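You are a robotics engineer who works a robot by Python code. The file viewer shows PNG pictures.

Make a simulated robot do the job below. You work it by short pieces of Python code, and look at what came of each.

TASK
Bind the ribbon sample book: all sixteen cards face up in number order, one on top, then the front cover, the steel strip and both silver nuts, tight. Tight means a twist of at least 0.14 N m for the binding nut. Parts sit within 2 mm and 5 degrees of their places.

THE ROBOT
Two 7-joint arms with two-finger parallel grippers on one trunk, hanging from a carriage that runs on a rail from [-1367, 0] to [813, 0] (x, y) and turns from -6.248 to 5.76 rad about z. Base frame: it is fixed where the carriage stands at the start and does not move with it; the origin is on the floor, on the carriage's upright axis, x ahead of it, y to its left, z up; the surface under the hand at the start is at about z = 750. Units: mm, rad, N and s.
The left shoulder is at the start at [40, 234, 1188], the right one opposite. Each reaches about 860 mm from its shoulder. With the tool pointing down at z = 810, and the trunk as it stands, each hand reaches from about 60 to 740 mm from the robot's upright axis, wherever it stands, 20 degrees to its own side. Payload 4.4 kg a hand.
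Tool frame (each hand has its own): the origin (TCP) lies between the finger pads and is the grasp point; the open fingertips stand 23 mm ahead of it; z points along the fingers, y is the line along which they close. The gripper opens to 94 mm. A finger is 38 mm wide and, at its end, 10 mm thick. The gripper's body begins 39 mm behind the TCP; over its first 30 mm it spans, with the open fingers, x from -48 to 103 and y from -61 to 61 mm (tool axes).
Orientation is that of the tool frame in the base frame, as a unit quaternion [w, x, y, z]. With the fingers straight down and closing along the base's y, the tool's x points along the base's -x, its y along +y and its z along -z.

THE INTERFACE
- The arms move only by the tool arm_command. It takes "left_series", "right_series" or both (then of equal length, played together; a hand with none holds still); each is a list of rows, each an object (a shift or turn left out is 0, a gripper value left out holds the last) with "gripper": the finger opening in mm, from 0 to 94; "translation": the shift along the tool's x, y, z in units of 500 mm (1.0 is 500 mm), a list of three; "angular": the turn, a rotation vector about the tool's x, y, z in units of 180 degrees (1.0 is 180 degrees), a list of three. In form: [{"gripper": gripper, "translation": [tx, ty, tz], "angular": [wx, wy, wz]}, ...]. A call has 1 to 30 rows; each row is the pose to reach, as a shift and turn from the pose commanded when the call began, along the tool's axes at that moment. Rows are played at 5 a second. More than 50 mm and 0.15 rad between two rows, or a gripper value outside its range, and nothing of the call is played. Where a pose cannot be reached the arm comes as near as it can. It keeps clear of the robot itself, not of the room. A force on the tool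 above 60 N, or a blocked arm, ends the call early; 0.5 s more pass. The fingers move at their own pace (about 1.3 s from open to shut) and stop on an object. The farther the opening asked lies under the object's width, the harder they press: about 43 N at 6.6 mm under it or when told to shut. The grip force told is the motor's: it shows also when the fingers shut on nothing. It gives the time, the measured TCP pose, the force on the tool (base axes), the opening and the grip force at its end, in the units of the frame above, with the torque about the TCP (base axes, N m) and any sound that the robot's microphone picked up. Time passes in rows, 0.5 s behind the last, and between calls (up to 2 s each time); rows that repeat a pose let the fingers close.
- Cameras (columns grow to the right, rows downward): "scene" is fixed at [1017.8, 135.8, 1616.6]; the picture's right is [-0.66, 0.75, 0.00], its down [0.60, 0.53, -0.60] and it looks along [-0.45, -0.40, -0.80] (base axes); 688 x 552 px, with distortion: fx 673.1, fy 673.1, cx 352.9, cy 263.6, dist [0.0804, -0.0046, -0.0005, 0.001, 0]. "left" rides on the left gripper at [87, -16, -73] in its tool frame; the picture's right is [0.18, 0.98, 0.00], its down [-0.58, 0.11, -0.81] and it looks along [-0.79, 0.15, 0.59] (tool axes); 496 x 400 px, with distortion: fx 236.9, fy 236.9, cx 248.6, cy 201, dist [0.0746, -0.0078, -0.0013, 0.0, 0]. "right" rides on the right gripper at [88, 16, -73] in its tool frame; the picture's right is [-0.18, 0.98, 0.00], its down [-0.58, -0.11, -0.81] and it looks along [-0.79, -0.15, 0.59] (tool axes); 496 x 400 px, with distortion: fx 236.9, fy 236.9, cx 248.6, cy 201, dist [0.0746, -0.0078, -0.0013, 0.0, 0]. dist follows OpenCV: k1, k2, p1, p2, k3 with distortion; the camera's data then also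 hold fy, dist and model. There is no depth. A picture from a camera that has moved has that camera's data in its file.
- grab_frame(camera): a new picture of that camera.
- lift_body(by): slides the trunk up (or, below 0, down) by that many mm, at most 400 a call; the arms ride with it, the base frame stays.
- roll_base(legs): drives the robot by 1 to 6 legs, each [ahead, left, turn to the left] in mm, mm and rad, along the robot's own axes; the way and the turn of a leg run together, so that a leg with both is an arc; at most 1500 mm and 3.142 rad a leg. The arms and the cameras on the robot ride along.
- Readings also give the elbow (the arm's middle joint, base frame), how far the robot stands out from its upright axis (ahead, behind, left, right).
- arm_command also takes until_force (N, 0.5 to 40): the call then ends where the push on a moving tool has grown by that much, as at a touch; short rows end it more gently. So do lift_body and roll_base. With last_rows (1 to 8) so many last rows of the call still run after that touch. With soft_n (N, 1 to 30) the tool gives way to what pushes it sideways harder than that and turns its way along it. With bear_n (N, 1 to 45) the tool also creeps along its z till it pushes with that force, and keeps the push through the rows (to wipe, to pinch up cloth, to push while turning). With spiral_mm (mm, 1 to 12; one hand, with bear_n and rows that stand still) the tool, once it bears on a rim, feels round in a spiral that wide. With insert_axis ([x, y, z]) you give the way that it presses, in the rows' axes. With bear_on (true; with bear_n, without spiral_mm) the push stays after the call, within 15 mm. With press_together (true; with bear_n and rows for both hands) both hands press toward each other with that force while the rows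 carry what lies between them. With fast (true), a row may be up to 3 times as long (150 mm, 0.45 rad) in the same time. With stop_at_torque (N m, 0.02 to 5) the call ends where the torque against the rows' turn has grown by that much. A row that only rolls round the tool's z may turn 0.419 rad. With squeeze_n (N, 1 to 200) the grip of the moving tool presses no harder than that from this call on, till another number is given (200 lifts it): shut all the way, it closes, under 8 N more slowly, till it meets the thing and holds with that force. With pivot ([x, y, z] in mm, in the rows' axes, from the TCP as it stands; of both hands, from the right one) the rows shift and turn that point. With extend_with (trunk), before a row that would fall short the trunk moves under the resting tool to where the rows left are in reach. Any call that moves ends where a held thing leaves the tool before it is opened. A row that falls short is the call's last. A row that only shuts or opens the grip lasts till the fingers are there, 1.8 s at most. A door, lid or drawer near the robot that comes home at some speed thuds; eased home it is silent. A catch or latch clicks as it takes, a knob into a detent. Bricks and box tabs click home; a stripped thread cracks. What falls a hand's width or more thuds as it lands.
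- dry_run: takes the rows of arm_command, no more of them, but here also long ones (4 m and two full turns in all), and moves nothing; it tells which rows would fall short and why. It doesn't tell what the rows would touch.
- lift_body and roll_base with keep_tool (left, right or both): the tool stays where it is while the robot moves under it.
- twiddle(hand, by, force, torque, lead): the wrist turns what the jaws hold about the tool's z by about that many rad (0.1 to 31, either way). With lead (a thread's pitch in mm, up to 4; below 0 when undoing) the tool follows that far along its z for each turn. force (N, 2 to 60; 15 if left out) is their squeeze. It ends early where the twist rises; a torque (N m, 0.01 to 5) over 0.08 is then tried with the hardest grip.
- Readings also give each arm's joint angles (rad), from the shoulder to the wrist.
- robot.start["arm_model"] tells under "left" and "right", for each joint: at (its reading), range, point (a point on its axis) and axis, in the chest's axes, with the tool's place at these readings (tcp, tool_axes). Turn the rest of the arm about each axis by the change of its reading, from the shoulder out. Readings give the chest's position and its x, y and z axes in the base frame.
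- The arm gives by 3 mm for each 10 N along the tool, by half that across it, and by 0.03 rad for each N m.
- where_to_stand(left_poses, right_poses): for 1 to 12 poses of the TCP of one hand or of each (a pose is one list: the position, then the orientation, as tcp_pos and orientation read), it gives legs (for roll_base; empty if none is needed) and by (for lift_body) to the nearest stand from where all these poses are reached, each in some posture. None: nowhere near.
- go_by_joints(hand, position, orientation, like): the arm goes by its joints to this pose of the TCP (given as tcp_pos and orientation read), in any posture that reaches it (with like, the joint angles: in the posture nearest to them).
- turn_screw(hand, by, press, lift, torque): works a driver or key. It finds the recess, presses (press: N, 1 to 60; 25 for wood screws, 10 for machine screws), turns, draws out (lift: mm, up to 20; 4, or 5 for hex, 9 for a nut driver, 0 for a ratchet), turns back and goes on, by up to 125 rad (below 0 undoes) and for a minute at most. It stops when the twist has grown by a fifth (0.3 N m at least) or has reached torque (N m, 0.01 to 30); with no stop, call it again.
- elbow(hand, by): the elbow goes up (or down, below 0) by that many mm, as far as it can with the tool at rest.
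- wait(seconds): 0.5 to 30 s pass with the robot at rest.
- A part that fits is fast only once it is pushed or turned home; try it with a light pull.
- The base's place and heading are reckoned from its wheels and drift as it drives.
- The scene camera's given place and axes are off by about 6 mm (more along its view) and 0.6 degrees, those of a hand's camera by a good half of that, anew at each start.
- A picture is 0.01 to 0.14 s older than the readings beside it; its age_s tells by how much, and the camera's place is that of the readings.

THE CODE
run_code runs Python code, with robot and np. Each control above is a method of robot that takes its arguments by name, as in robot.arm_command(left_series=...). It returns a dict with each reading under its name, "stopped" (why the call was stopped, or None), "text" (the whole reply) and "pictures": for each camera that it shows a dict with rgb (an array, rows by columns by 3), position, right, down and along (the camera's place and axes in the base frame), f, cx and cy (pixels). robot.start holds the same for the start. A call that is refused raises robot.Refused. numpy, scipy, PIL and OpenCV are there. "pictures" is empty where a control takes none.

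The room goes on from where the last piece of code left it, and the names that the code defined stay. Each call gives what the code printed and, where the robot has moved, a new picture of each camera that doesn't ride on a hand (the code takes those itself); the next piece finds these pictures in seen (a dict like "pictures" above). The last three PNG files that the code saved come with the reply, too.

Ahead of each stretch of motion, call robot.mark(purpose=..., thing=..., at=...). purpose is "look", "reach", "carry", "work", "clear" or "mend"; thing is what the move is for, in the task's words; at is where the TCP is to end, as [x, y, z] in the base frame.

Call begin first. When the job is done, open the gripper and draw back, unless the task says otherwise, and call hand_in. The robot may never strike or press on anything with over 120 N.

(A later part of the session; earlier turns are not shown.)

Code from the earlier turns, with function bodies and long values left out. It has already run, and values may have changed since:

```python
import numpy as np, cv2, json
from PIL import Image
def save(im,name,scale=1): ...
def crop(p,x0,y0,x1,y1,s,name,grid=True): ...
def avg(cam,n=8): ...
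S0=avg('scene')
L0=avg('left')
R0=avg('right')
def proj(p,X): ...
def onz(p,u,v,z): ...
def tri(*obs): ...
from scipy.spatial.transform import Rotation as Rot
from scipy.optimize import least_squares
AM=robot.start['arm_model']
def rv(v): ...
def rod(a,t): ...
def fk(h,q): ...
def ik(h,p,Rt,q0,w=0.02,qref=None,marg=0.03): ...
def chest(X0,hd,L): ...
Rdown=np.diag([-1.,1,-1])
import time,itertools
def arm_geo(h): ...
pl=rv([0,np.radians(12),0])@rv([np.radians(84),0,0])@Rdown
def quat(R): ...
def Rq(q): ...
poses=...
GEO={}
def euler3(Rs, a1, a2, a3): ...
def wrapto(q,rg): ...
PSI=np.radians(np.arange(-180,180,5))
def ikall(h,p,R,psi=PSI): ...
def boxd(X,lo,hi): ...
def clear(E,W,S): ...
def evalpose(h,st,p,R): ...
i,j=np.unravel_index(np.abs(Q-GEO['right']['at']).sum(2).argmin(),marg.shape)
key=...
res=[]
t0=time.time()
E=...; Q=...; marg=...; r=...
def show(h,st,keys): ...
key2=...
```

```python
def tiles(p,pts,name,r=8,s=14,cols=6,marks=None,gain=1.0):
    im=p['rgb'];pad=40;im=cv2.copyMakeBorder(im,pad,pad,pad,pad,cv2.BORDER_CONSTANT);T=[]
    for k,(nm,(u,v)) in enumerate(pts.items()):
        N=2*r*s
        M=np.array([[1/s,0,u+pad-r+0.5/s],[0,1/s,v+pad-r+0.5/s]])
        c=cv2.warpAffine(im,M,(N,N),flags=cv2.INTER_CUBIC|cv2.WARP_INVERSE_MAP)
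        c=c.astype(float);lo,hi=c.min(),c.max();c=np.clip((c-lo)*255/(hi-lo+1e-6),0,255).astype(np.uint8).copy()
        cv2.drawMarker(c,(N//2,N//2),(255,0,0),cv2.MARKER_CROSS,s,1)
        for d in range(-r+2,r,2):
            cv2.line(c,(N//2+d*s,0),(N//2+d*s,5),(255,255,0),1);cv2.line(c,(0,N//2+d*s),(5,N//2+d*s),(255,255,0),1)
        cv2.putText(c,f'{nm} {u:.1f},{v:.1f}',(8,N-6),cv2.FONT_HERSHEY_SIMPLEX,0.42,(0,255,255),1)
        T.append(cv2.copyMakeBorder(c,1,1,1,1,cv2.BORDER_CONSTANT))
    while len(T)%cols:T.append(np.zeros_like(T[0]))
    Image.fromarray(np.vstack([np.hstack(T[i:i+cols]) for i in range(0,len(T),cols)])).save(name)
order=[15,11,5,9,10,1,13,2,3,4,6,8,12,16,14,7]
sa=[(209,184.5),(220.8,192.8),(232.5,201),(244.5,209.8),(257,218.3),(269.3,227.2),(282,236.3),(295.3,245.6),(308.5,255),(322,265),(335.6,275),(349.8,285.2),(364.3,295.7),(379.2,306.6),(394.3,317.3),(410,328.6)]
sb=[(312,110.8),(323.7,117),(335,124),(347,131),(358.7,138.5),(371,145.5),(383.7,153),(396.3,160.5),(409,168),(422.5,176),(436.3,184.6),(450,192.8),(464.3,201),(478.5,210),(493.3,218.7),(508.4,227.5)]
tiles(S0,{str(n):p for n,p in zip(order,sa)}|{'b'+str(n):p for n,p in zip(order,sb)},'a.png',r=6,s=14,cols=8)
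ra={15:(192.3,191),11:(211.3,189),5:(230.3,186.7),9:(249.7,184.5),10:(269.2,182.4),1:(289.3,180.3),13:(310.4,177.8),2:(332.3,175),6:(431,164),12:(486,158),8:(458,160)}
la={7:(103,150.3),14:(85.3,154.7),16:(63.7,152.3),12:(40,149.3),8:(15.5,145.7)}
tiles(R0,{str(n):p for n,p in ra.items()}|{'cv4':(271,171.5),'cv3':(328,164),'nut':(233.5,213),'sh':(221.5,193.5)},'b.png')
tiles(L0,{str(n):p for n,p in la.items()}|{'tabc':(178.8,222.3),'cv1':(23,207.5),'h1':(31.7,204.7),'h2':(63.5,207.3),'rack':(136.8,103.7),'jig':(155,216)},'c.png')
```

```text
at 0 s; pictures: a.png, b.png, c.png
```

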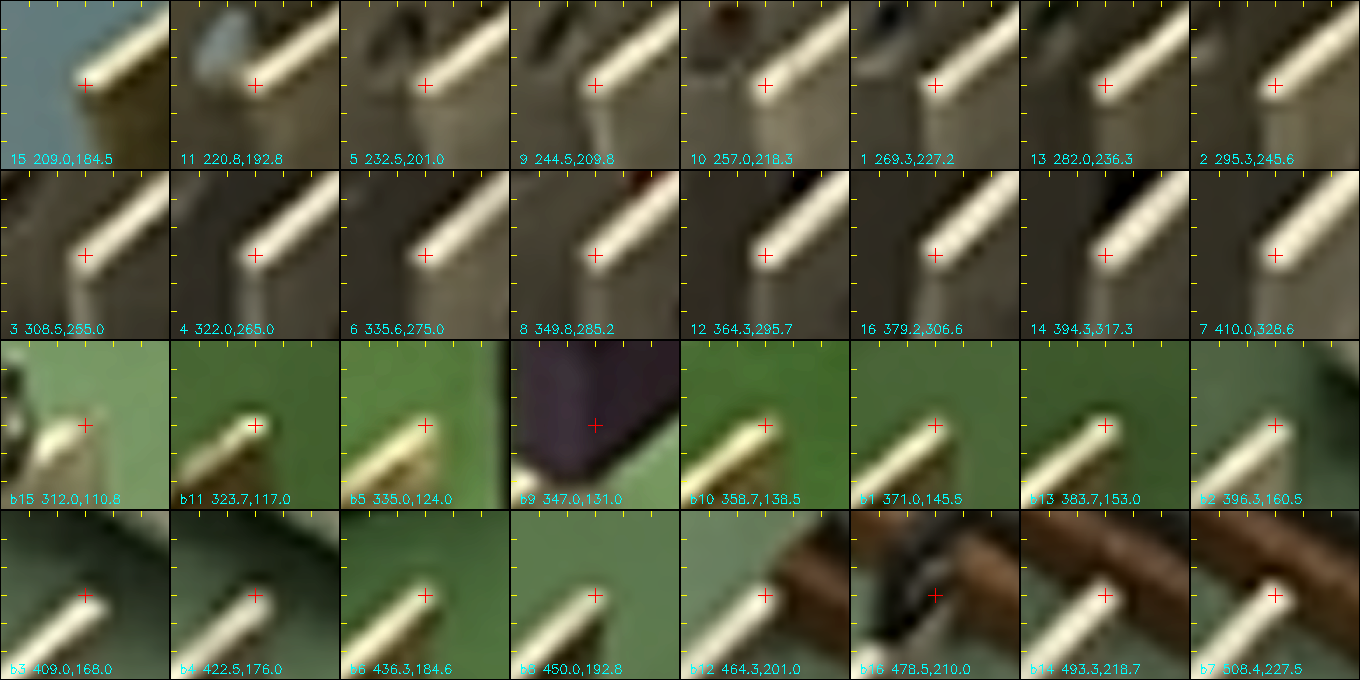

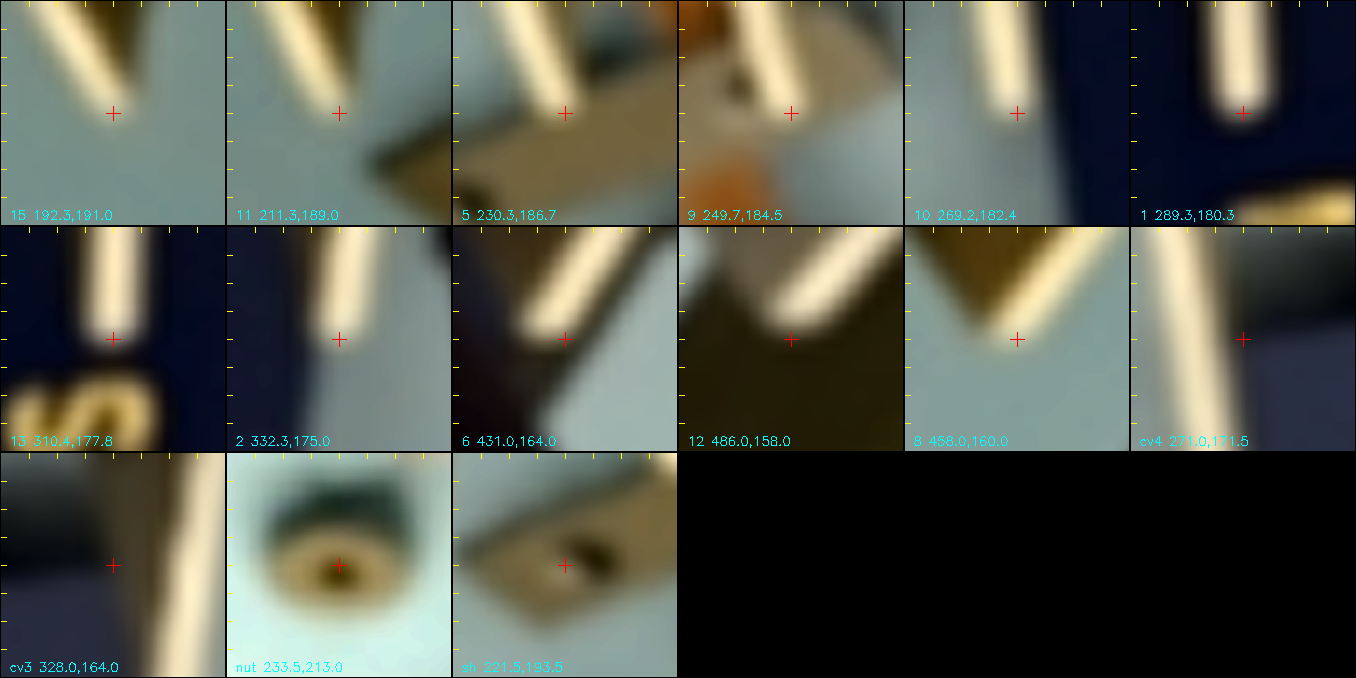

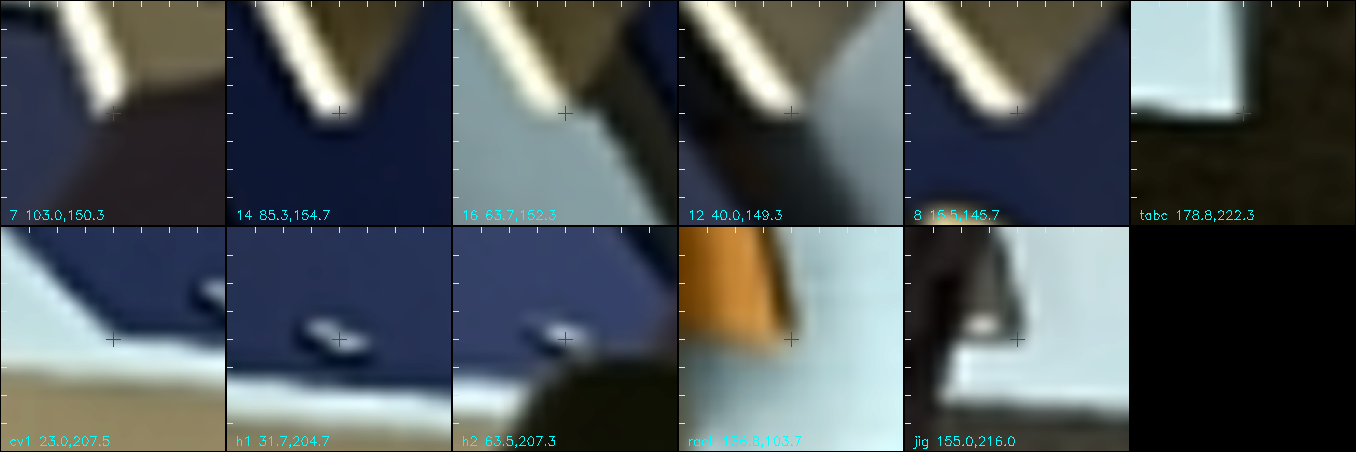

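```python
def corr(p,c):
    # c: 3 shifts (camera axes, mm), 3 turns (camera axes, rad)
    Rm=np.c_[p['right'],p['down'],p['along']];U,_,Vt=np.linalg.svd(Rm);Rm=U@Vt
    q=dict(p);q['position']=np.array(p['position'])+Rm@c[:3];Rm=Rm@rv(c[3:]);q['right'],q['down'],q['along']=Rm.T;return q
IM={'S0':('scene',S0),'R0':('right',R0),'L0':('left',L0)}
OBS=[]
for n,p in zip(order,sa):OBS.append(('S0',f'a{n}',p[0]-0.3,p[1]+0.3,0.3))
sbf={11:(323.8,117.0),5:(335.3,124.0),10:(359.0,138.3),1:(371.4,145.5),13:(384.1,152.9),2:(396.9,160.6),3:(409.9,168.4),4:(423,176.4),6:(436.6,184.4),8:(450.3,192.7),12:(464.6,201),14:(493.8,218.6),7:(509.1,227.5)}
for n,p in sbf.items():OBS.append(('S0',f'b{n}',p[0],p[1],0.3))
for n,p in {15:(192.6,191.1),11:(211.2,188.9),5:(230.1,186.8),9:(249.5,184.9),10:(269.3,182.6),1:(289.3,180.3),13:(310.3,177.8),2:(332.2,175.2),6:(430.1,163.8),8:(456.7,160.3),12:(484.9,157)}.items():OBS.append(('R0',f'a{n}',*p,0.3))
for n,p in {14:(85.3,154.9),16:(63.2,152.1),12:(39.6,149.3),8:(15.0,145.8)}.items():OBS.append(('L0',f'a{n}',*p,0.3))
OBS+=[('L0','cv1',23,207.1,.4),('L0','h1',31.5,204.7,.4),('L0','h2',63.2,207.1,.4),('L0','j4',152.5,215,.4),('R0','n2',233.4,213.5,.3),
 ('S0','cv1',92.7,396.2,.3),('S0','cv2',144.3,447.3,.4),('S0','cv3',271.7,332,.4),('S0','cv4',221,291,.3),('S0','h1',112.2,398,.3),('S0','h2',142,427.6,.3),('S0','n2',106.3,313.9,.3),('S0','n1',67.2,357.3,.3),
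 ('S0','j1',299.8,352.5,.2),('S0','j2',365.7,405.4,.2),('S0','j3',165,480.4,.2),('S0','j4',232.1,549.7,.3),
 ('S0','k1',174,479.6,.4),('S0','k3',356.7,406.8,.4),('S0','k2',232.3,539,.4),('S0','k4',300,358.7,.6),
 ('S0','p1b',194.2,481.6,.4),('S0','p2b',228.2,516.2,.4),('S0','p1t',184.3,462.2,.3),('S0','p2t',220.4,497.9,.3),
 ('S0','c7lo',404.9,369.3,.5),('S0','c7h1',416.4,331.3,.6),('S0','c7h2',413,355.3,.6),('L0','c7h1',110,138.5,.6),('L0','c7h2',123.7,112.3,.6)]
par0=dict(ax=625,ay=-505,az=860,pitch=26,ra=0,Lc=230,Wc=105,jx=830,jy=-180,jz=756,jl=246,jw=126,rj=0,kl=230,kw=110,kz=753,px=100,pd=64,ph=55,cx=830,cy=-348,cz=765,rc=0,n1x=930,n1y=-483,n2x=850,n2y=-503,nz=758)
def R2(a): return rv([0,0,a])
def model(P):
    M={};Ra=R2(P['ra'])
    for i,n in enumerate(order):
        M[f'a{n}']=np.array([P['ax'],P['ay'],P['az']])+Ra@[0,i*P['pitch'],0];M[f'b{n}']=M[f'a{n}']+Ra@[-P['Lc'],0,0]
    M['c7lo']=M['a7']+[0,0,-P['Wc']]
    for k,s in (('c7h1',1),('c7h2',-1)):M[k]=M['a7']+Ra@[-(P['kl']/2-P['px']),1.2,-P['Wc']/2+s*P['pd']/2]
    Rj=R2(P['rj']);J=np.array([P['jx'],P['jy'],0])
    for k,(a,b) in dict(j1=(-1,-1),j2=(-1,1),j3=(1,-1),j4=(1,1)).items():M[k]=J+Rj@[a*P['jl']/2,b*P['jw']/2,P['jz']]
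    for k,(a,b) in dict(k4=(-1,-1),k3=(-1,1),k1=(1,-1),k2=(1,1)).items():M[k]=J+Rj@[a*P['kl']/2,b*P['kw']/2,P['kz']]
    for k,b in (('p1',-1),('p2',1)):M[k+'b']=J+Rj@[P['px'],b*P['pd']/2,P['kz']];M[k+'t']=M[k+'b']+[0,0,P['ph']]
    Rc=R2(P['rc']);C=np.array([P['cx'],P['cy'],P['cz']])
    for k,(a,b) in dict(cv4=(-1,-1),cv3=(-1,1),cv1=(1,-1),cv2=(1,1)).items():M[k]=C+Rc@[a*P['kl']/2,b*P['kw']/2,0]
    for k,b in (('h1',-1),('h2',1)):M[k]=C+Rc@[P['px'],b*P['pd']/2,0]
    M['n1']=np.array([P['n1x'],P['n1y'],P['nz']]);M['n2']=np.array([P['n2x'],P['n2y'],P['nz']])
    return M
CAMS=['scene','right','left']
sig=np.r_[[4,4,7],[0.007]*3,[2.2]*3,[0.004]*3,[2.2]*3,[0.004]*3]
names=list(par0)
def resid(x):
    C={c:x[6*i:6*i+6] for i,c in enumerate(CAMS)};P=dict(zip(names,x[18:]));M=model(P)
    cam={k:corr(p,C[c]) for k,(c,p) in IM.items()}
    r=[(proj(cam[k],M[n])[0]-(u,v))/s for k,n,u,v,s in OBS]
    return np.r_[np.concatenate(r),x[:18]/sig,(P['kz']-753)/4,(P['jz']-P['kz']-3)/2]
sol=least_squares(resid,np.r_[np.zeros(18),list(par0.values())],x_scale='jac')
sd=np.sqrt(np.diag(np.linalg.inv(sol.jac.T@sol.jac)))
print(sol.cost,len(OBS));print(sol.x[:18].reshape(3,6)*[1,1,1,57.3,57.3,57.3])
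for n,v,s in zip(names,sol.x[18:],sd[18:]):print(n,round(v,3),'+-',round(s,3),end=' | ')
r=resid(sol.x)
print([(o[0],o[1],(r[2*i:2*i+2]*o[4]).round(1)) for i,o in enumerate(OBS) if np.abs(r[2*i:2*i+2]).max()>1.7])
CAL={c:sol.x[6*i:6*i+6] for i,c in enumerate(CAMS)};PP=dict(zip(names,sol.x[18:]));MM=model(PP)
print({k:MM[k] for k in ['p1t','p2t','a7','a15','b7','c7lo']})
```

```text
1250.4761553257622 74
[[ 15.14  -2.81 -15.08   0.42  -0.49  -0.08]
 [  5.25   5.06  14.93   0.26  -3.38  -1.06]
 [ -3.48  -4.56 -13.68   0.72   0.29   0.03]]
ax 618.857 +- 2.113 | ay -511.368 +- 2.429 | az 867.619 +- 1.802 | pitch 26.66 +- 0.137 | ra 0.01 +- 0.003 | Lc 233.97 +- 1.229 | Wc 111.216 +- 1.214 | jx 819.72 +- 2.733 | jy -183.407 +- 1.903 | jz 747.818 +- 2.578 | jl 252.88 +- 1.359 | jw 129.775 +- 0.752 | rj 0.01 +- 0.003 | kl 235.822 +- 1.278 | kw 113.466 +- 0.724 | kz 748.531 +- 2.587 | px 102.611 +- 0.571 | pd 66.103 +- 0.489 | ph 69.356 +- 0.961 | cx 821.319 +- 2.789 | cy -354.38 +- 2.146 | cz 763.366 +- 2.607 | rc 0.01 +- 0.003 | n1x 927.023 +- 3.257 | n1y -498.758 +- 2.877 | n2x 844.392 +- 2.947 | n2y -522.178 +- 2.835 | nz 749.966 +- 2.576 | [('R0', 'a15', array([-2.7,  0.5])), ('R0', 'a11', array([-2.3,  0.6])), ('R0', 'a5', array([-1.6,  0.5])), ('R0', 'a9', array([-0.7,  0.1])), ('R0', 'a10', array([ 0.6, -0. ])), ('R0', 'a1', array([ 2.6, -0.3])), ('R0', 'a13', array([ 4.7, -0.5])), ('R0', 'a2', array([ 7.2, -0.7])), ('R0', 'a6', array([-8. ,  0.7])), ('R0', 'a8', array([-2.9,  0.3])), ('R0', 'a12', array([ 3. , -0.5])), ('L0', 'j4', array([ 0.9, -0.2])), ('R0', 'n2', array([ 1.5, -1.2])), ('S0', 'n2', array([-0.8, -0.9])), ('S0', 'k3', array([ 0.6, -0.9]))]
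{'p1t': array([ 922.65, -215.44,  817.89]), 'p2t': array([ 922.  , -149.34,  817.89]), 'a7': array([ 614.67, -111.49,  867.62]), 'a15': array([ 618.86, -511.37,  867.62]), 'b7': array([ 380.71, -113.93,  867.62]), 'c7lo': array([ 614.67, -111.49,  756.4 ])}
at 0 s; pictures: none, as the robot has not moved
```

```python
rel={'a6':'a8','a8':'a12','a12':'a16'}
OBS=[(k,rel.get(n,n) if k=='R0' else n,u,v,s) for k,n,u,v,s in OBS]
def fit0():
    global sol,CAL,PP,MM
    sol=least_squares(resid,np.r_[np.zeros(18),list(par0.values())],x_scale='jac')
    sd=np.sqrt(np.diag(np.linalg.inv(sol.jac.T@sol.jac)))
    print(sol.cost,len(OBS));print(sol.x[:18].reshape(3,6)*[1,1,1,57.3,57.3,57.3])
    for n,v,s in zip(names,sol.x[18:],sd[18:]):print(n,round(v,3),'+-',round(s,3),end=' | ')
    r=resid(sol.x)
    print([(o[0],o[1],(r[2*i:2*i+2]*o[4]).round(1)) for i,o in enumerate(OBS) if np.abs(r[2*i:2*i+2]).max()>1.7])
    CAL={c:sol.x[6*i:6*i+6] for i,c in enumerate(CAMS)};PP=dict(zip(names,sol.x[18:]));MM=model(PP)
    print({k:MM[k] for k in ['p1t','p2t','a7','a15','b7','c7lo']})
fit0()
def overlay(p,segs,x0,y0,x1,y1,s,name,pts=()):
    c=cv2.resize(p['rgb'][y0:y1,x0:x1],None,fx=s,fy=s,interpolation=cv2.INTER_CUBIC)
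    c=np.clip(255*(c/255.)**0.7,0,255).astype(np.uint8).copy()
    for sg in segs:
        sg=np.array(sg,float);dense=np.concatenate([np.linspace(a,b,8) for a,b in zip(sg[:-1],sg[1:])])
        uv=(proj(p,dense)-[x0,y0]+0.5)*s-0.5
        cv2.polylines(c,[np.round(uv*16).astype(np.int32)],False,(255,60,60),1,cv2.LINE_AA,4)
    for X in pts:
        uv=(proj(p,X)[0]-[x0,y0]+0.5)*s-0.5;cv2.drawMarker(c,tuple(np.round(uv).astype(int).tolist()),(0,255,0),cv2.MARKER_CROSS,9,1)
    Image.fromarray(c).save(name)
def box(lo,hi,R=np.eye(3),t=np.zeros(3)):
    V=lambda i,j,k:R@np.array([(lo,hi)[i][0],(lo,hi)[j][1],(lo,hi)[k][2]],float)+t
    return [[V(0,0,k),V(1,0,k),V(1,1,k),V(0,1,k),V(0,0,k)] for k in(0,1)]+[[V(i,j,0),V(i,j,1)] for i in(0,1) for j in(0,1)]
Sc=corr(S0,CAL['scene']);Rr=Rq(robot.start['right_orientation']);pr=np.array(robot.start['right_tcp_pos'])
sg=box([-19,47,-39],[19,57,23],Rr,pr)+box([-19,-57,-39],[19,-47,23],Rr,pr)+box([-28,-45,-58],[28,45,-39],Rr,pr)
overlay(Sc,sg,265,0,410,145,8,'a.png')
overlay(corr(R0,CAL['right']),sg,0,60,496,400,2.6,'b.png')
```

```text
41.50234999933011 74
[[ 3.74  6.1   0.27  0.43  0.3   0.51]
 [-0.46  2.84  0.95 -0.42 -0.07 -0.14]
 [-0.42 -2.58 -1.56  0.23 -0.05  0.33]]
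ax 620.793 +- 2.118 | ay -497.325 +- 2.378 | az 866.929 +- 1.816 | pitch 26.041 +- 0.134 | ra -0.006 +- 0.003 | Lc 229.217 +- 1.202 | Wc 109.055 +- 1.19 | jx 823.015 +- 2.751 | jy -177.842 +- 1.896 | jz 754.166 +- 2.553 | jl 246.018 +- 1.32 | jw 126.118 +- 0.73 | rj -0.005 +- 0.003 | kl 229.476 +- 1.241 | kw 110.049 +- 0.701 | kz 754.842 +- 2.563 | px 99.915 +- 0.556 | pd 64.16 +- 0.475 | ph 67.927 +- 0.941 | cx 821.937 +- 2.796 | cy -343.735 +- 2.11 | cz 769.342 +- 2.579 | rc -0.004 +- 0.003 | n1x 923.155 +- 3.234 | n1y -480.613 +- 2.787 | n2x 843.266 +- 2.93 | n2y -499.441 +- 2.731 | nz 762.458 +- 2.524 | [('R0', 'a8', array([-0.9, -0.1])), ('R0', 'a16', array([ 0.6, -0.1])), ('S0', 'k3', array([ 0.5, -0.9]))]
{'p1t': array([ 922.76, -210.46,  822.77]), 'p2t': array([ 923.1 , -146.3 ,  822.77]), 'a7': array([ 622.95, -106.72,  866.93]), 'a15': array([ 620.79, -497.32,  866.93]), 'b7': array([ 393.73, -105.46,  866.93]), 'c7lo': array([ 622.95, -106.72,  757.87])}
at 0 s; pictures: a.png, b.png
```

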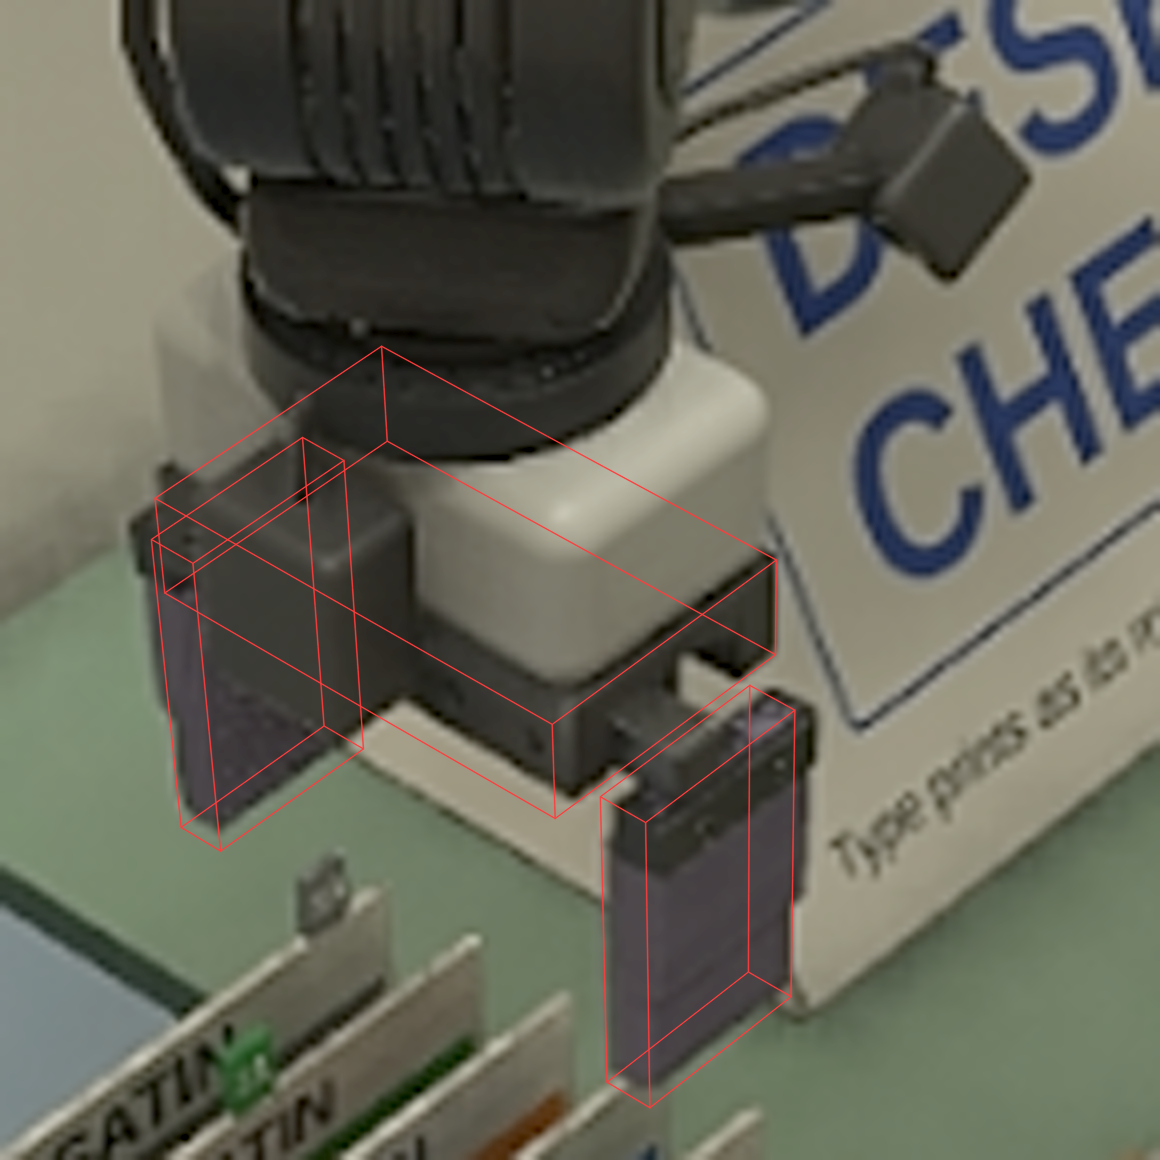

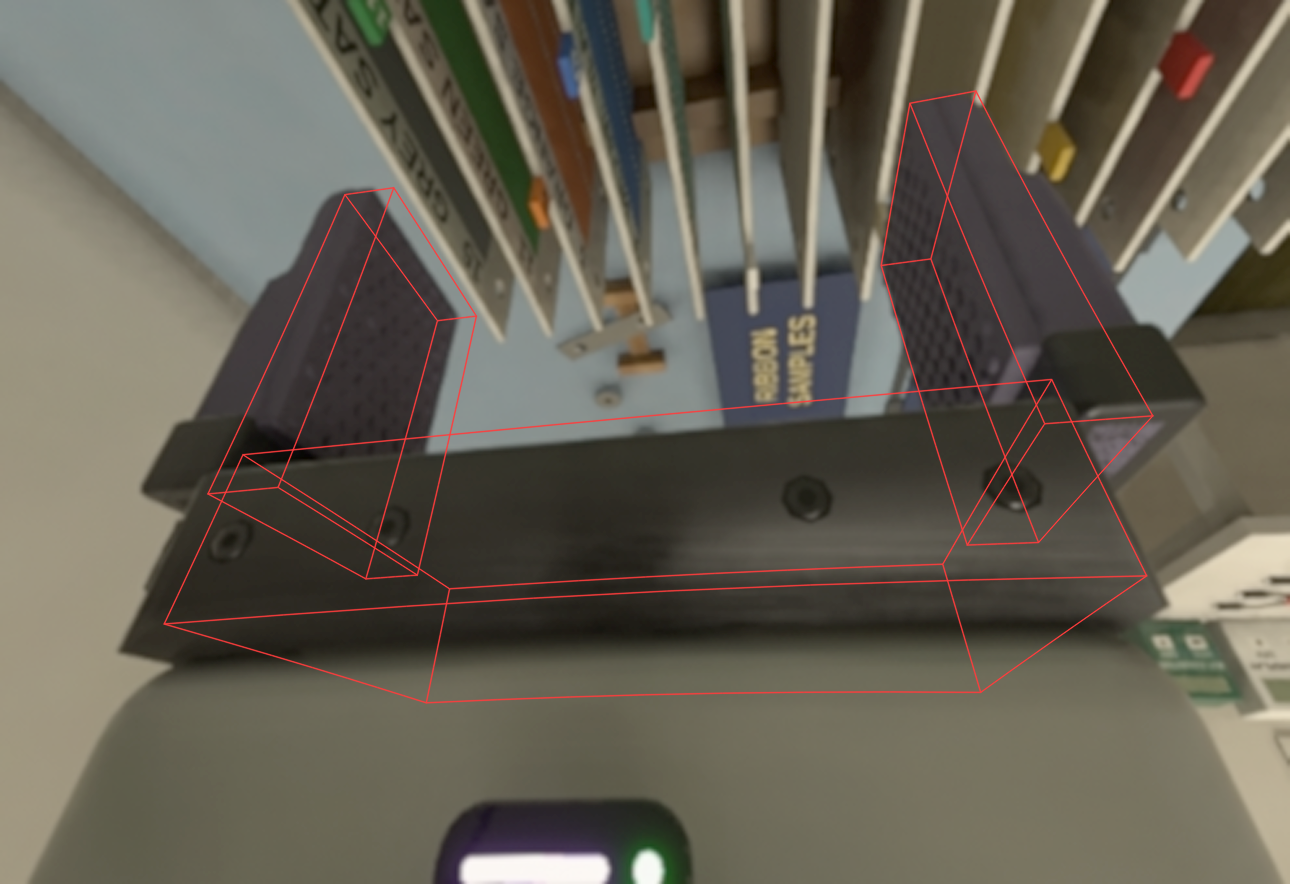

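```python
from scipy.spatial.transform import Slerp
def Rpl(tilt,pitch,yaw=0):
    # tilt: hole end down (deg); pitch: tool nose down (deg)
    return rv([0,0,yaw])@rv([0,np.radians(tilt),0])@rv([np.radians(90-pitch),0,0])@Rdown
def interp(way,ds=35,da=0.12):
    out=[way[0]]
    for (p0,R0),(p1,R1) in zip(way[:-1],way[1:]):
        p0=np.array(p0,float);p1=np.array(p1,float);w=Rot.from_matrix(R0.T@R1).as_rotvec()
        n=int(max(1,np.ceil(np.linalg.norm(p1-p0)/ds),np.ceil(np.linalg.norm(w)/da)))
        out+=[(p0+(p1-p0)*k/n,R0@rv(w*k/n)) for k in range(1,n+1)]
    return out
def cardway(y):
    return [([760,-275,880],Rpl(5,20)),([620,(y-275)/2,930],Rpl(0,70)),([450,y,915],Rdown),([450,y,866],Rdown),([470,y,915],Rdown),([720,y,950],Rdown),([755,-233,880],Rpl(5,10)),([755,-233,820],Rpl(8,6)),([755,-275,825],Rpl(8,6))]
def dp(h,st,path,wr=-1):
    # widest continuous corridor in swivel, ordinary branch (q2<pi/2-ish, sign of q6 fixed)
    prev=None;width=[];mincl=1e9
    for p,R in path:
        r=evalpose(h,st,p,R)
        if r is None:return -9,0,0
        Q,marg,E,cl=r
        m=np.where((Q[:,:,5]*wr>0.15)&(Q[:,:,1]<1.6),marg,-1);j=m.argmax(1);m=m.max(1);q=Q[np.arange(len(j)),j]
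        ok=m>0.03;width.append(ok.sum()*5)
        if ok.any():mincl=min(mincl,cl[ok].min())
        if prev is not None:
            con=np.abs(q[:,None]-prev[1][None]).max(2)<0.4
            m=np.minimum(m,np.where(con,prev[0][None],-1).max(1))
        prev=(m,q)
    return prev[0].max(),min(width),mincl
paths=[interp(cardway(y),60,0.2) for y in(-106,-497)]
res=[];t0=time.time()
for X0 in range(380,700,50):
  for hd in (15,0,-15,-30,-45):
    for L in (150,190,230,270):
        a=[dp('right',(X0,np.radians(hd),L),P_) for P_ in paths]
        res.append((round(float(min(x[0] for x in a)),2),int(min(x[1] for x in a)),round(min(x[2] for x in a)),X0,hd,L))
res.sort(reverse=True);print(time.time()-t0)
for r in res[:45]:print(r)
```

```text
32.08496928215027
(0.2, 125, 62, 480, 0, 230)
(0.2, 115, 62, 530, -15, 230)
(0.19, 125, 64, 430, 15, 230)
(0.18, 115, 63, 530, 0, 230)
(0.18, 110, 65, 480, 15, 230)
(0.18, 105, 63, 580, -15, 230)
(0.18, 100, 67, 580, 0, 230)
(0.18, 90, 66, 630, -15, 230)
(0.18, 85, 63, 630, -30, 230)
(0.18, 80, 71, 680, -15, 230)
(0.18, 80, 66, 680, -30, 230)
(0.18, 75, 66, 680, -45, 230)
(0.14, 120, 47, 430, -15, 190)
(0.13, 125, 46, 380, 0, 190)
(0.1, 120, 42, 480, -15, 190)
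(0.1, 100, 44, 530, -30, 190)
(0.1, 85, 69, 530, 15, 230)
(0.09, 115, 41, 430, 0, 190)
(0.09, 95, 48, 580, -45, 190)
(0.08, 120, 43, 380, 15, 190)
(0.08, 115, 41, 530, -15, 190)
(0.08, 105, 32, 380, -15, 150)
(0.08, 95, 36, 430, -30, 150)
(0.07, 115, 41, 480, 0, 190)
(0.07, 100, 42, 580, -30, 190)
(0.07, 90, 72, 630, 0, 230)
(0.06, 110, 43, 430, 15, 190)
(0.06, 95, 43, 580, -15, 190)
(0.06, 85, 45, 630, -45, 190)
(0.06, 80, 43, 630, -30, 190)
(0.06, 75, 54, 680, -15, 190)
(0.06, 60, 51, 530, 15, 190)
(0.05, 110, 44, 530, 0, 190)
(0.05, 90, 49, 580, 0, 190)
(0.05, 85, 47, 630, -15, 190)
(0.05, 80, 46, 480, 15, 190)
(0.05, 65, 47, 680, -30, 190)
(0.05, 65, 45, 680, -45, 190)
(0.03, 0, 24, 430, -15, 150)
(0.02, 0, 27, 480, -30, 150)
(0.01, 0, 31, 530, -45, 150)
(0.01, 0, 24, 380, 0, 150)
(-0.0, 70, 56, 630, 0, 190)
(-0.03, 90, 93, 680, 0, 270)
(-0.06, 65, 74, 580, 15, 230)
at 0 s; pictures: none, as the robot has not moved
```

```python
def show2(h,st,keys,wr=-1):
    for p,R in keys:
        r=evalpose(h,(st[0],np.radians(st[1]),st[2]),p,R)
        if r is None: print('  ',p,'none');continue
        Q,marg,E,cl=r
        m=np.where((Q[:,:,5]*wr>0.05)&(Q[:,:,1]<1.7),marg,-1);j=m.argmax(1);m=m.max(1);q=Q[np.arange(len(j)),j]
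        ok=m>0.0;i=m.argmax()
        ps=np.degrees(PSI[ok]).round().astype(int)
        seg=np.split(ps,np.where(np.diff(ps)>6)[0]+1) if len(ps) else []
        print('  ',st,np.array(p),'psi',[(int(a[0]),int(a[-1])) for a in seg],'mincl',cl[ok].min().round() if ok.any() else None,'best',round(np.degrees(PSI[i])),q[i],E[i].round(),m[i].round(2))
for X0 in (0,200,300,400,500): show2('right',(X0,0,225),[([471,-391,992],Rdown)])
for X0 in (0,200,300,400,500): show2('right',(X0,0,225),[([450,-159,930],Rdown)])
def frame(z,x):
    z=np.array(z,float);z/=np.linalg.norm(z);x=np.array(x,float);x-=z*(x@z);x/=np.linalg.norm(x);return np.c_[x,np.cross(z,x),z]
print('cover');show2('right',(500,0,225),[([705,-343,810],frame([1,0,-.2],[0,-1,0])),([705,-343,810],frame([1,0,-.2],[0,1,0])),([705,-178,840],frame([1,0,-.1],[0,-1,0])),([705,-178,840],frame([1,0,-.1],[0,1,0]))])
print('nuts');show2('right',(500,0,225),[([923,-481,778],Rdown),([843,-499,778],Rdown),([923,-146,835],Rdown),([923,-210,835],Rdown),([760,-470,778],Rdown)])
print('left')
for wr in(-1,1):show2('left',(500,0,225),[([945,62,1046],Rdown),([915,-55,860],frame([0,-1,-.3],[1,0,0])),([930,-55,860],frame([0,-1,-.3],[-1,0,0])),([880,-55,860],frame([0,-1,-.3],[0,0,1])),([880,-55,860],frame([0.4,-1,-.3],[-1,0,0]))],wr)
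```

```text
(0, 0, 225) [ 471 -391  992] psi [(-135, 55), (105, 140)] mincl 183.0 best -100 [ 1.03  1.05 -1.57  1.63  1.25 -1.13  0.65] [ 223. -544. 1303.] 0.88
   (200, 0, 225) [ 471 -391  992] psi [(-125, -15), (15, 30), (100, 130)] mincl 137.0 best -120 [ 1.14  1.38 -2.03  2.18  0.9  -0.95  1.04] [ 323. -597. 1360.] 0.33
   (300, 0, 225) [ 471 -391  992] psi [(-135, 10), (85, 115)] mincl 128.0 best -135 [ 1.08  1.52 -2.2   2.35  0.59 -0.9   1.2 ] [ 369. -607. 1377.] 0.16
   (400, 0, 225) [ 471 -391  992] psi [(-170, -165), (-95, -20), (45, 90)] mincl 125.0 best -170 [-0.81  1.63 -0.67  2.43  0.12 -0.83  1.53] [ 459. -609. 1397.] 0.08
   (500, 0, 225) [ 471 -391  992] psi [(-90, -60), (5, 45)] mincl 195.0 best -80 [-1.04 -0.22  0.8   2.41  0.58 -1.49 -0.68] [ 231. -176. 1208.] 0.1
   (0, 0, 225) [ 450 -159  930] psi [(-135, 30)] mincl 210.0 best -90 [ 1.    0.6  -1.7   1.63  1.03 -1.17  1.18] [ 312. -420. 1233.] 0.83
   (200, 0, 225) [ 450 -159  930] psi [(-125, 35)] mincl 171.0 best -100 [ 1.06  0.66 -2.16  2.15  0.66 -1.16  1.82] [ 504. -443. 1245.] 0.37
   (300, 0, 225) [ 450 -159  930] psi [(-105, 50)] mincl 167.0 best -90 [ 0.93  0.63 -2.27  2.29  0.41 -1.3   2.06] [ 581. -436. 1207.] 0.22
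   (400, 0, 225) [ 450 -159  930] psi [(-55, 100)] mincl 178.0 best -45 [ 0.71  0.58 -2.36  2.35  0.16 -1.48  2.2 ] [ 634. -423. 1152.] 0.16
   (500, 0, 225) [ 450 -159  930] psi [(0, 110)] mincl 208.0 best 15 [ 0.39  0.59 -2.35  2.31 -0.09 -1.63  2.19] [ 643. -423. 1105.] 0.2
cover
   (500, 0, 225) [ 705 -343  810] psi [(-180, -100), (-75, -20), (25, 60), (140, 175)] mincl 14.0 best -155 [-0.3   0.76 -1.04  1.37 -1.74 -1.14  1.02] [ 470. -474. 1132.] 0.85
   (500, 0, 225) [ 705 -343  810] psi [(-180, -100), (-75, -20), (25, 60), (140, 175)] mincl 14.0 best -155 [-0.3   0.76 -1.04  1.37 -1.74 -1.14 -2.13] [ 470. -474. 1132.] 0.85
   (500, 0, 225) [ 705 -178  840] psi [(-45, 75), (100, 115)] mincl 29.0 best 25 [-0.35  0.49 -0.99  1.48 -1.85 -1.15  0.7 ] [ 440. -387. 1085.] 0.81
   (500, 0, 225) [ 705 -178  840] psi [(-45, 75), (100, 115)] mincl 29.0 best 40 [-0.48  0.38 -0.73  1.48 -2.07 -0.97 -2.36] [ 396. -355. 1088.] 0.65
nuts
   (500, 0, 225) [ 923 -481  778] psi [(-160, 125)] mincl 176.0 best -120 [ 0.73  0.8  -1.69  0.91  1.52 -0.65  0.17] [ 726. -483. 1201.] 0.87
   (500, 0, 225) [ 843 -499  778] psi [(-160, 120)] mincl 148.0 best -115 [ 0.43  0.97 -1.33  1.16  1.21 -0.68  0.28] [ 647. -525. 1200.] 1.12
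   (500, 0, 225) [ 923 -146  835] psi [(-135, 35)] mincl 167.0 best -85 [ 0.8   0.5  -1.66  1.42  0.9  -1.07  1.14] [ 784. -386. 1171.] 0.9
   (500, 0, 225) [ 923 -210  835] psi [(-135, 35)] mincl 165.0 best -90 [ 0.78  0.62 -1.63  1.45  0.92 -1.02  1.04] [ 765. -428. 1183.] 0.94
   (500, 0, 225) [ 760 -470  778] psi [(-165, 110)] mincl 112.0 best -125 [ 0.29  1.07 -1.35  1.42  0.94 -0.61  0.62] [ 606. -548. 1217.] 1.09
left
   (500, 0, 225) [ 945   62 1046] psi [(30, 140)] mincl 307.0 best 95 [ 1.31  0.43 -1.84  1.8   1.24 -1.26  1.45] [ 879.  364. 1316.] 0.71
   (500, 0, 225) [915 -55 860] psi [(-40, 75), (100, 130)] mincl 146.0 best 110 [ 0.91  0.17 -2.19  1.   -2.48 -0.67  1.91] [ 823.  273. 1168.] 0.38
   (500, 0, 225) [930 -55 860] psi [(-40, 75), (100, 130)] mincl 147.0 best 50 [ 0.47  0.19 -1.14  0.94  2.26 -0.77 -0.43] [ 722.  276. 1087.] 0.59
   (500, 0, 225) [880 -55 860] psi [(-40, 70), (95, 130)] mincl 144.0 best 45 [ 0.35  0.25 -1.09  1.13  2.12 -0.7   1.22] [ 681.  301. 1071.] 0.65
   (500, 0, 225) [880 -55 860] psi [(-40, 45), (60, 125)] mincl 140.0 best 75 [ 0.59  0.34 -1.72  1.28 -2.12 -0.35 -1.98] [ 739.  330. 1109.] 0.74
   (500, 0, 225) [ 945   62 1046] psi [(30, 140)] mincl 307.0 best 95 [ 1.31  0.43 -1.84  1.8  -1.9   1.26 -1.69] [ 879.  364. 1316.] 0.71
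   (500, 0, 225) [915 -55 860] psi [(-40, 130)] mincl 146.0 best 75 [ 0.64  0.25 -1.58  1.   -0.28  0.61 -0.71] [ 762.  298. 1117.] 0.66
   (500, 0, 225) [930 -55 860] psi [(-40, 130)] mincl 147.0 best 80 [ 0.69  0.23 -1.66  0.94 -0.16  0.64  2.38] [ 776.  288. 1125.] 0.63
   (500, 0, 225) [880 -55 860] psi [(-40, 110)] mincl 144.0 best 70 [ 0.57  0.31 -1.53  1.13 -0.39  0.53 -2.24] [ 739.  318. 1106.] 0.71
   (500, 0, 225) [880 -55 860] psi [(-40, 125)] mincl 140.0 best 65 [ 0.49  0.35 -1.54  1.28  0.66  0.27  1.41] [ 712.  332. 1093.] 0.75
at 0 s; pictures: none, as the robot has not moved
```

```python
ST={};CMD={};LOG=[]
def upd(r,reset=()):
    global ST
    ST={**ST,**{k:v for k,v in r.items() if k not in('pictures',)}};LOG.append({k:v for k,v in r.items() if k not in('pictures','text')})
    for h in reset: CMD[h]=meas(h)
    return r
def meas(h): return np.array(ST[h+'_tcp_pos'],float),Rq(ST[h+'_orientation'])
def brief(h='right'):
    p,R=meas(h);pc,Rc=CMD[h]
    print(f"t={ST['clock']} stop={ST['stopped']} p={p} err={p-pc} rerr={np.degrees(Rot.from_matrix(R@Rc.T).as_rotvec())} w={ST[h+'_gripper_width']} gf={ST[h+'_gripper_force']} F={ST[h+'_wrist_force']} T={ST[h+'_wrist_torque']}\n   q={ST[h+'_joint angles']} el={ST[h+'_elbow']} chest={ST['chest position']}",{k:v for k,v in LOG[-1].items() if 'sound' in k or 'heard' in k})
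def torows(h,poses,grips=None):
    p0,R0=CMD[h];rows=[]
    for i,(p,R) in enumerate(poses):
        row={'translation':(R0.T@(np.array(p)-p0)/500).tolist(),'angular':(Rot.from_matrix(R0.T@R).as_rotvec()/np.pi).tolist()}
        if grips is not None and grips[i] is not None: row['gripper']=float(grips[i])
        rows.append(row)
    return rows
def smooth(way,blend=30,ds=44,da=0.135,ease=(True,True)):
    # way: [(p,R)...] starting at the present pose; corners are rounded; returns row poses and the waypoint index of each
    P=np.array([w[0] for w in way],float);Rs=Rot.from_matrix(np.array([w[1] for w in way]))
    seg=np.array([max(np.linalg.norm(P[i+1]-P[i]),np.linalg.norm((Rs[i].inv()*Rs[i+1]).as_rotvec())*ds/da,1e-3) for i in range(len(P)-1)])
    s=np.r_[0,np.cumsum(seg)];sl=Slerp(s,Rs)
    u=np.linspace(0,s[-1],600);k=np.linspace(-1,1,21);wk=np.ones(21)/21
    half=np.minimum(blend,np.minimum(u,s[-1]-u))
    U=np.clip(u[:,None]+half[:,None]*k,0,s[-1])
    Pd=np.stack([np.interp(U,s,P[:,j])@wk for j in range(3)],1)
    Qd=sl(U.ravel()).as_quat().reshape(600,21,4);Qd*=np.sign((Qd*Qd[:,10:11]).sum(2))[...,None];Rd=Rot.from_quat(Qd.mean(1))
    d=np.maximum(np.linalg.norm(np.diff(Pd,axis=0),axis=1)/ds,np.linalg.norm((Rd[:-1].inv()*Rd[1:]).as_rotvec(),axis=1)/da);c=np.r_[0,np.cumsum(d)]
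    for n in range(1,200):
        v=np.ones(n)
        if ease[0]:v=np.minimum(v,0.33*(np.arange(n)+1))
        if ease[1]:v=np.minimum(v,0.25*(n-np.arange(n))-0.08)
        if v.sum()>=c[-1]:break
    cc=np.cumsum(v)/v.sum()*c[-1];uu=np.interp(cc,c,u)
    Pn=np.stack([np.interp(uu,u,Pd[:,j]) for j in range(3)],1);Rn=Slerp(u,Rd)(np.clip(uu,0,u[-1])).as_matrix()
    Pn[-1]=P[-1];Rn[-1]=way[-1][1]
    return list(zip(Pn,Rn)),np.interp(uu,s,np.arange(len(s)))
def play(h,poses,grips=None,check=True,**kw):
    assert len(poses)<=30,len(poses)
    rows=torows(h,poses,grips)
    if check:
        d=robot.dry_run(**{h+'_series':rows})
        if not d['text'].startswith('every row is in reach'): print('DRY:',d['text']);raise RuntimeError('dry run')
    r=upd(robot.arm_command(**{h+'_series':rows},**kw))
    CMD[h]=(np.array(poses[-1][0],float),poses[-1][1])
    if r['stopped'] or any(k in kw for k in('bear_n','soft_n')): CMD[h]=meas(h)
    return r
def go(h,way,grip=None,blend=30,ds=44,da=0.135,ease=(True,True),**kw):
    poses,idx=smooth([CMD[h]]+[(np.array(p,float),R) for p,R in way],blend,ds,da,ease)
    g=None if grip is None else [grip(i) if callable(grip) else grip for i in idx]
    return play(h,poses,g,**kw)
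def mark(purpose,thing,at): robot.mark(purpose=purpose,thing=thing,at=[float(round(x,1)) for x in at])
upd(robot.start,('left','right'));CMD['right']=(CMD['right'][0],Rdown);CMD['left']=(CMD['left'][0],Rdown)
mark('reach','card 16',[458,-158,935])
r=upd(robot.lift_body(by=225,keep_tool='both'),('left','right'));print(r['text'])
r=go('right',[([458,-158,935],Rdown)],grip=13);print(r['text']);brief()
R1=avg('right',4);R1st=dict(ST);save(R1['rgb'],'a.png',2)
```

```text
clock: 3.9
left_tcp_pos: [445.0, 62.6, 1044.5]
left_orientation: [0.0, 0.0, 1.0, 0.0]
left_wrist_force: [0.5, 0.4, 0.1]
left_wrist_torque: [-0.02, -0.02, -0.01]
left_gripper_width: 93.9
left_gripper_force: 0.0
left_joint angles: [0.901, 0.435, -1.316, 1.799, 0.974, -1.646, 1.264]
left_elbow: [322.8, 364.8, 1200.5]
right_tcp_pos: [471.5, -390.8, 991.0]
right_orientation: [0.0, -0.001, 1.0, 0.001]
right_wrist_force: [0.2, -0.4, -0.7]
right_wrist_torque: [0.0, 0.01, -0.02]
right_gripper_width: 94.0
right_gripper_force: 0.0
right_joint angles: [0.389, 0.838, -0.578, 1.628, 0.899, -1.55, 0.421]
right_elbow: [161.8, -501.3, 1178.9]
trunk travel left (down, up): [-550.0, 220.0]
robot x, y, heading: [0.7, -4.0, -0.003]
stands out: [522.0, 94.0, 434.0, 584.0]
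chest position: [0.1, -0.7, 1412.6]
chest axes: [[1.0, 0.0, 0.0], [0.0, 1.0, 0.0], [0.0, 0.0, 1.0]]
clock: 6.1
left_tcp_pos: [444.8, 61.9, 1045.2]
left_orientation: [0.0, 0.0, 1.0, 0.0]
left_wrist_force: [-0.6, 0.1, 0.1]
left_wrist_torque: [-0.03, 0.03, -0.04]
left_gripper_width: 93.9
left_gripper_force: 0.1
left_joint angles: [0.902, 0.435, -1.314, 1.801, 0.976, -1.648, 1.264]
left_elbow: [322.4, 365.4, 1199.8]
right_tcp_pos: [457.0, -158.1, 933.6]
right_orientation: [0.0, 0.0, 1.0, -0.001]
right_wrist_force: [-0.9, -0.2, 0.4]
right_wrist_torque: [-0.03, 0.02, -0.02]
right_gripper_width: 13.1
right_gripper_force: 0.2
right_joint angles: [0.429, 0.419, -0.805, 1.618, 0.588, -1.634, 0.745]
right_elbow: [206.8, -364.5, 1102.1]
right joints allow a turn about the tool's z of: [2.967, -4.189]
trunk travel left (down, up): [-550.0, 220.0]
robot x, y, heading: [0.7, -4.0, -0.003]
stands out: [512.0, 94.0, 433.0, 448.0]
chest position: [0.1, -0.8, 1412.6]
chest axes: [[1.0, 0.0, 0.0], [0.0, 1.0, -0.0001], [0.0, 0.0001, 1.0]]
t=6.1 stop=None p=[ 457.  -158.1  933.6] err=[-1.  -0.1 -1.4] rerr=[-0.11  0.    0.  ] w=13.1 gf=0.2 F=[-0.9, -0.2, 0.4] T=[-0.03, 0.02, -0.02]
   q=[0.429, 0.419, -0.805, 1.618, 0.588, -1.634, 0.745] el=[206.8, -364.5, 1102.1] chest=[0.1, -0.8, 1412.6] {}
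at 6 s; pictures: scene, a.png
```

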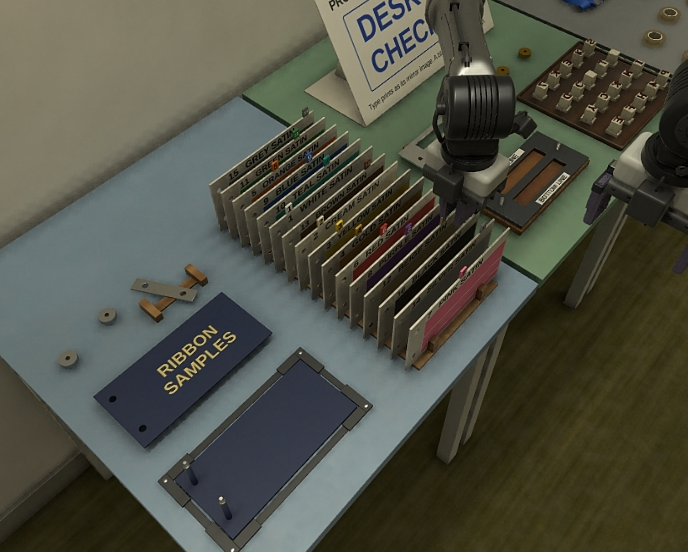

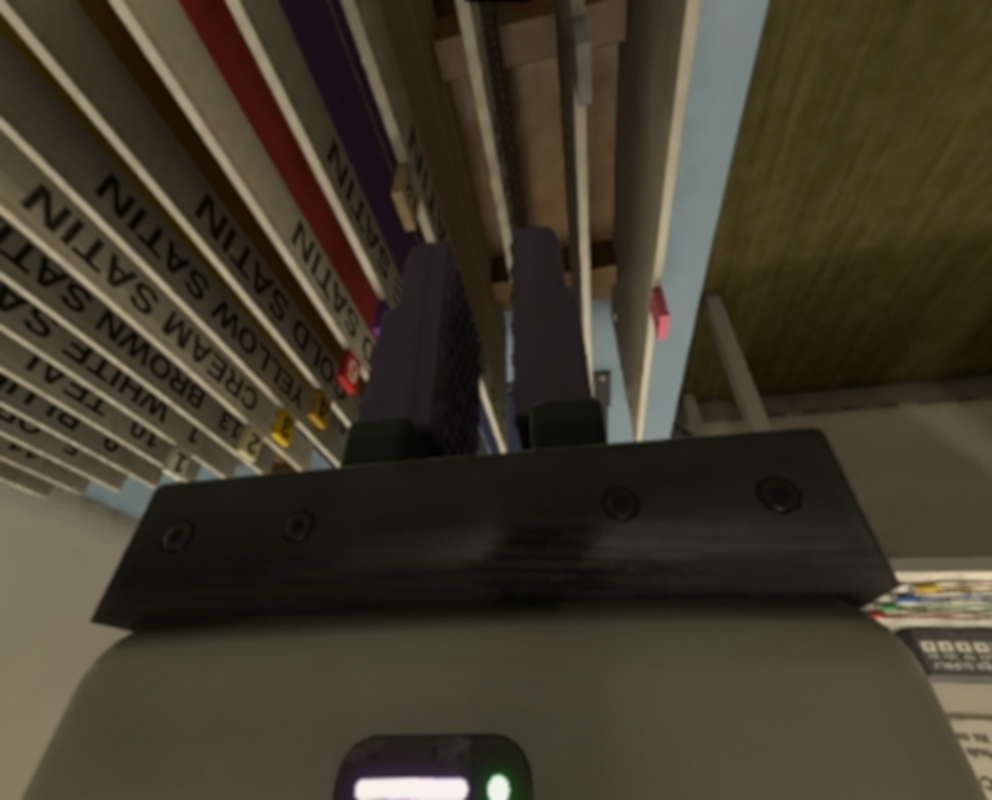

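```python
S1=avg('scene',4);S1st=dict(ST)
mark('reach','card 16',[458,-158,935])
r=upd(robot.roll_base(legs=[[480,0,0]],keep_tool='right'),('left','right'));print(r['text'])
R2_=avg('right',4);L2=avg('left',4);S2=avg('scene',4);st2=dict(ST);save(R2_['rgb'],'a.png',2);save(L2['rgb'],'b.png',2)
```

```text
clock: 16.1
left_tcp_pos: [928.5, 65.5, 1046.3]
left_orientation: [0.001, -0.004, 1.0, 0.0]
left_wrist_force: [0.5, -0.5, 0.3]
left_wrist_torque: [-0.01, -0.01, -0.02]
left_gripper_width: 93.9
left_gripper_force: 0.0
left_joint angles: [0.901, 0.435, -1.316, 1.799, 0.974, -1.646, 1.264]
left_elbow: [803.0, 366.2, 1203.2]
right_tcp_pos: [463.7, -156.6, 934.0]
right_orientation: [-0.001, -0.004, 1.0, -0.001]
right_wrist_force: [0.3, -0.5, -0.5]
right_wrist_torque: [0.0, -0.02, 0.04]
right_gripper_width: 13.1
right_gripper_force: 0.0
right_joint angles: [-0.522, 0.757, -1.197, 2.346, -0.251, -1.487, 1.318]
right_elbow: [390.0, -472.3, 1153.8]
trunk travel left (down, up): [-551.0, 219.0]
robot x, y, heading: [484.9, -0.7, 0.009]
stands out: [493.0, 165.0, 433.0, 547.0]
chest position: [484.4, 2.0, 1414.4]
chest axes: [[1.0, 0.0072, 0.0002], [-0.0072, 1.0, 0.0], [-0.0002, 0.0, 1.0]]
at 16 s; pictures: scene, a.png, b.png
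```

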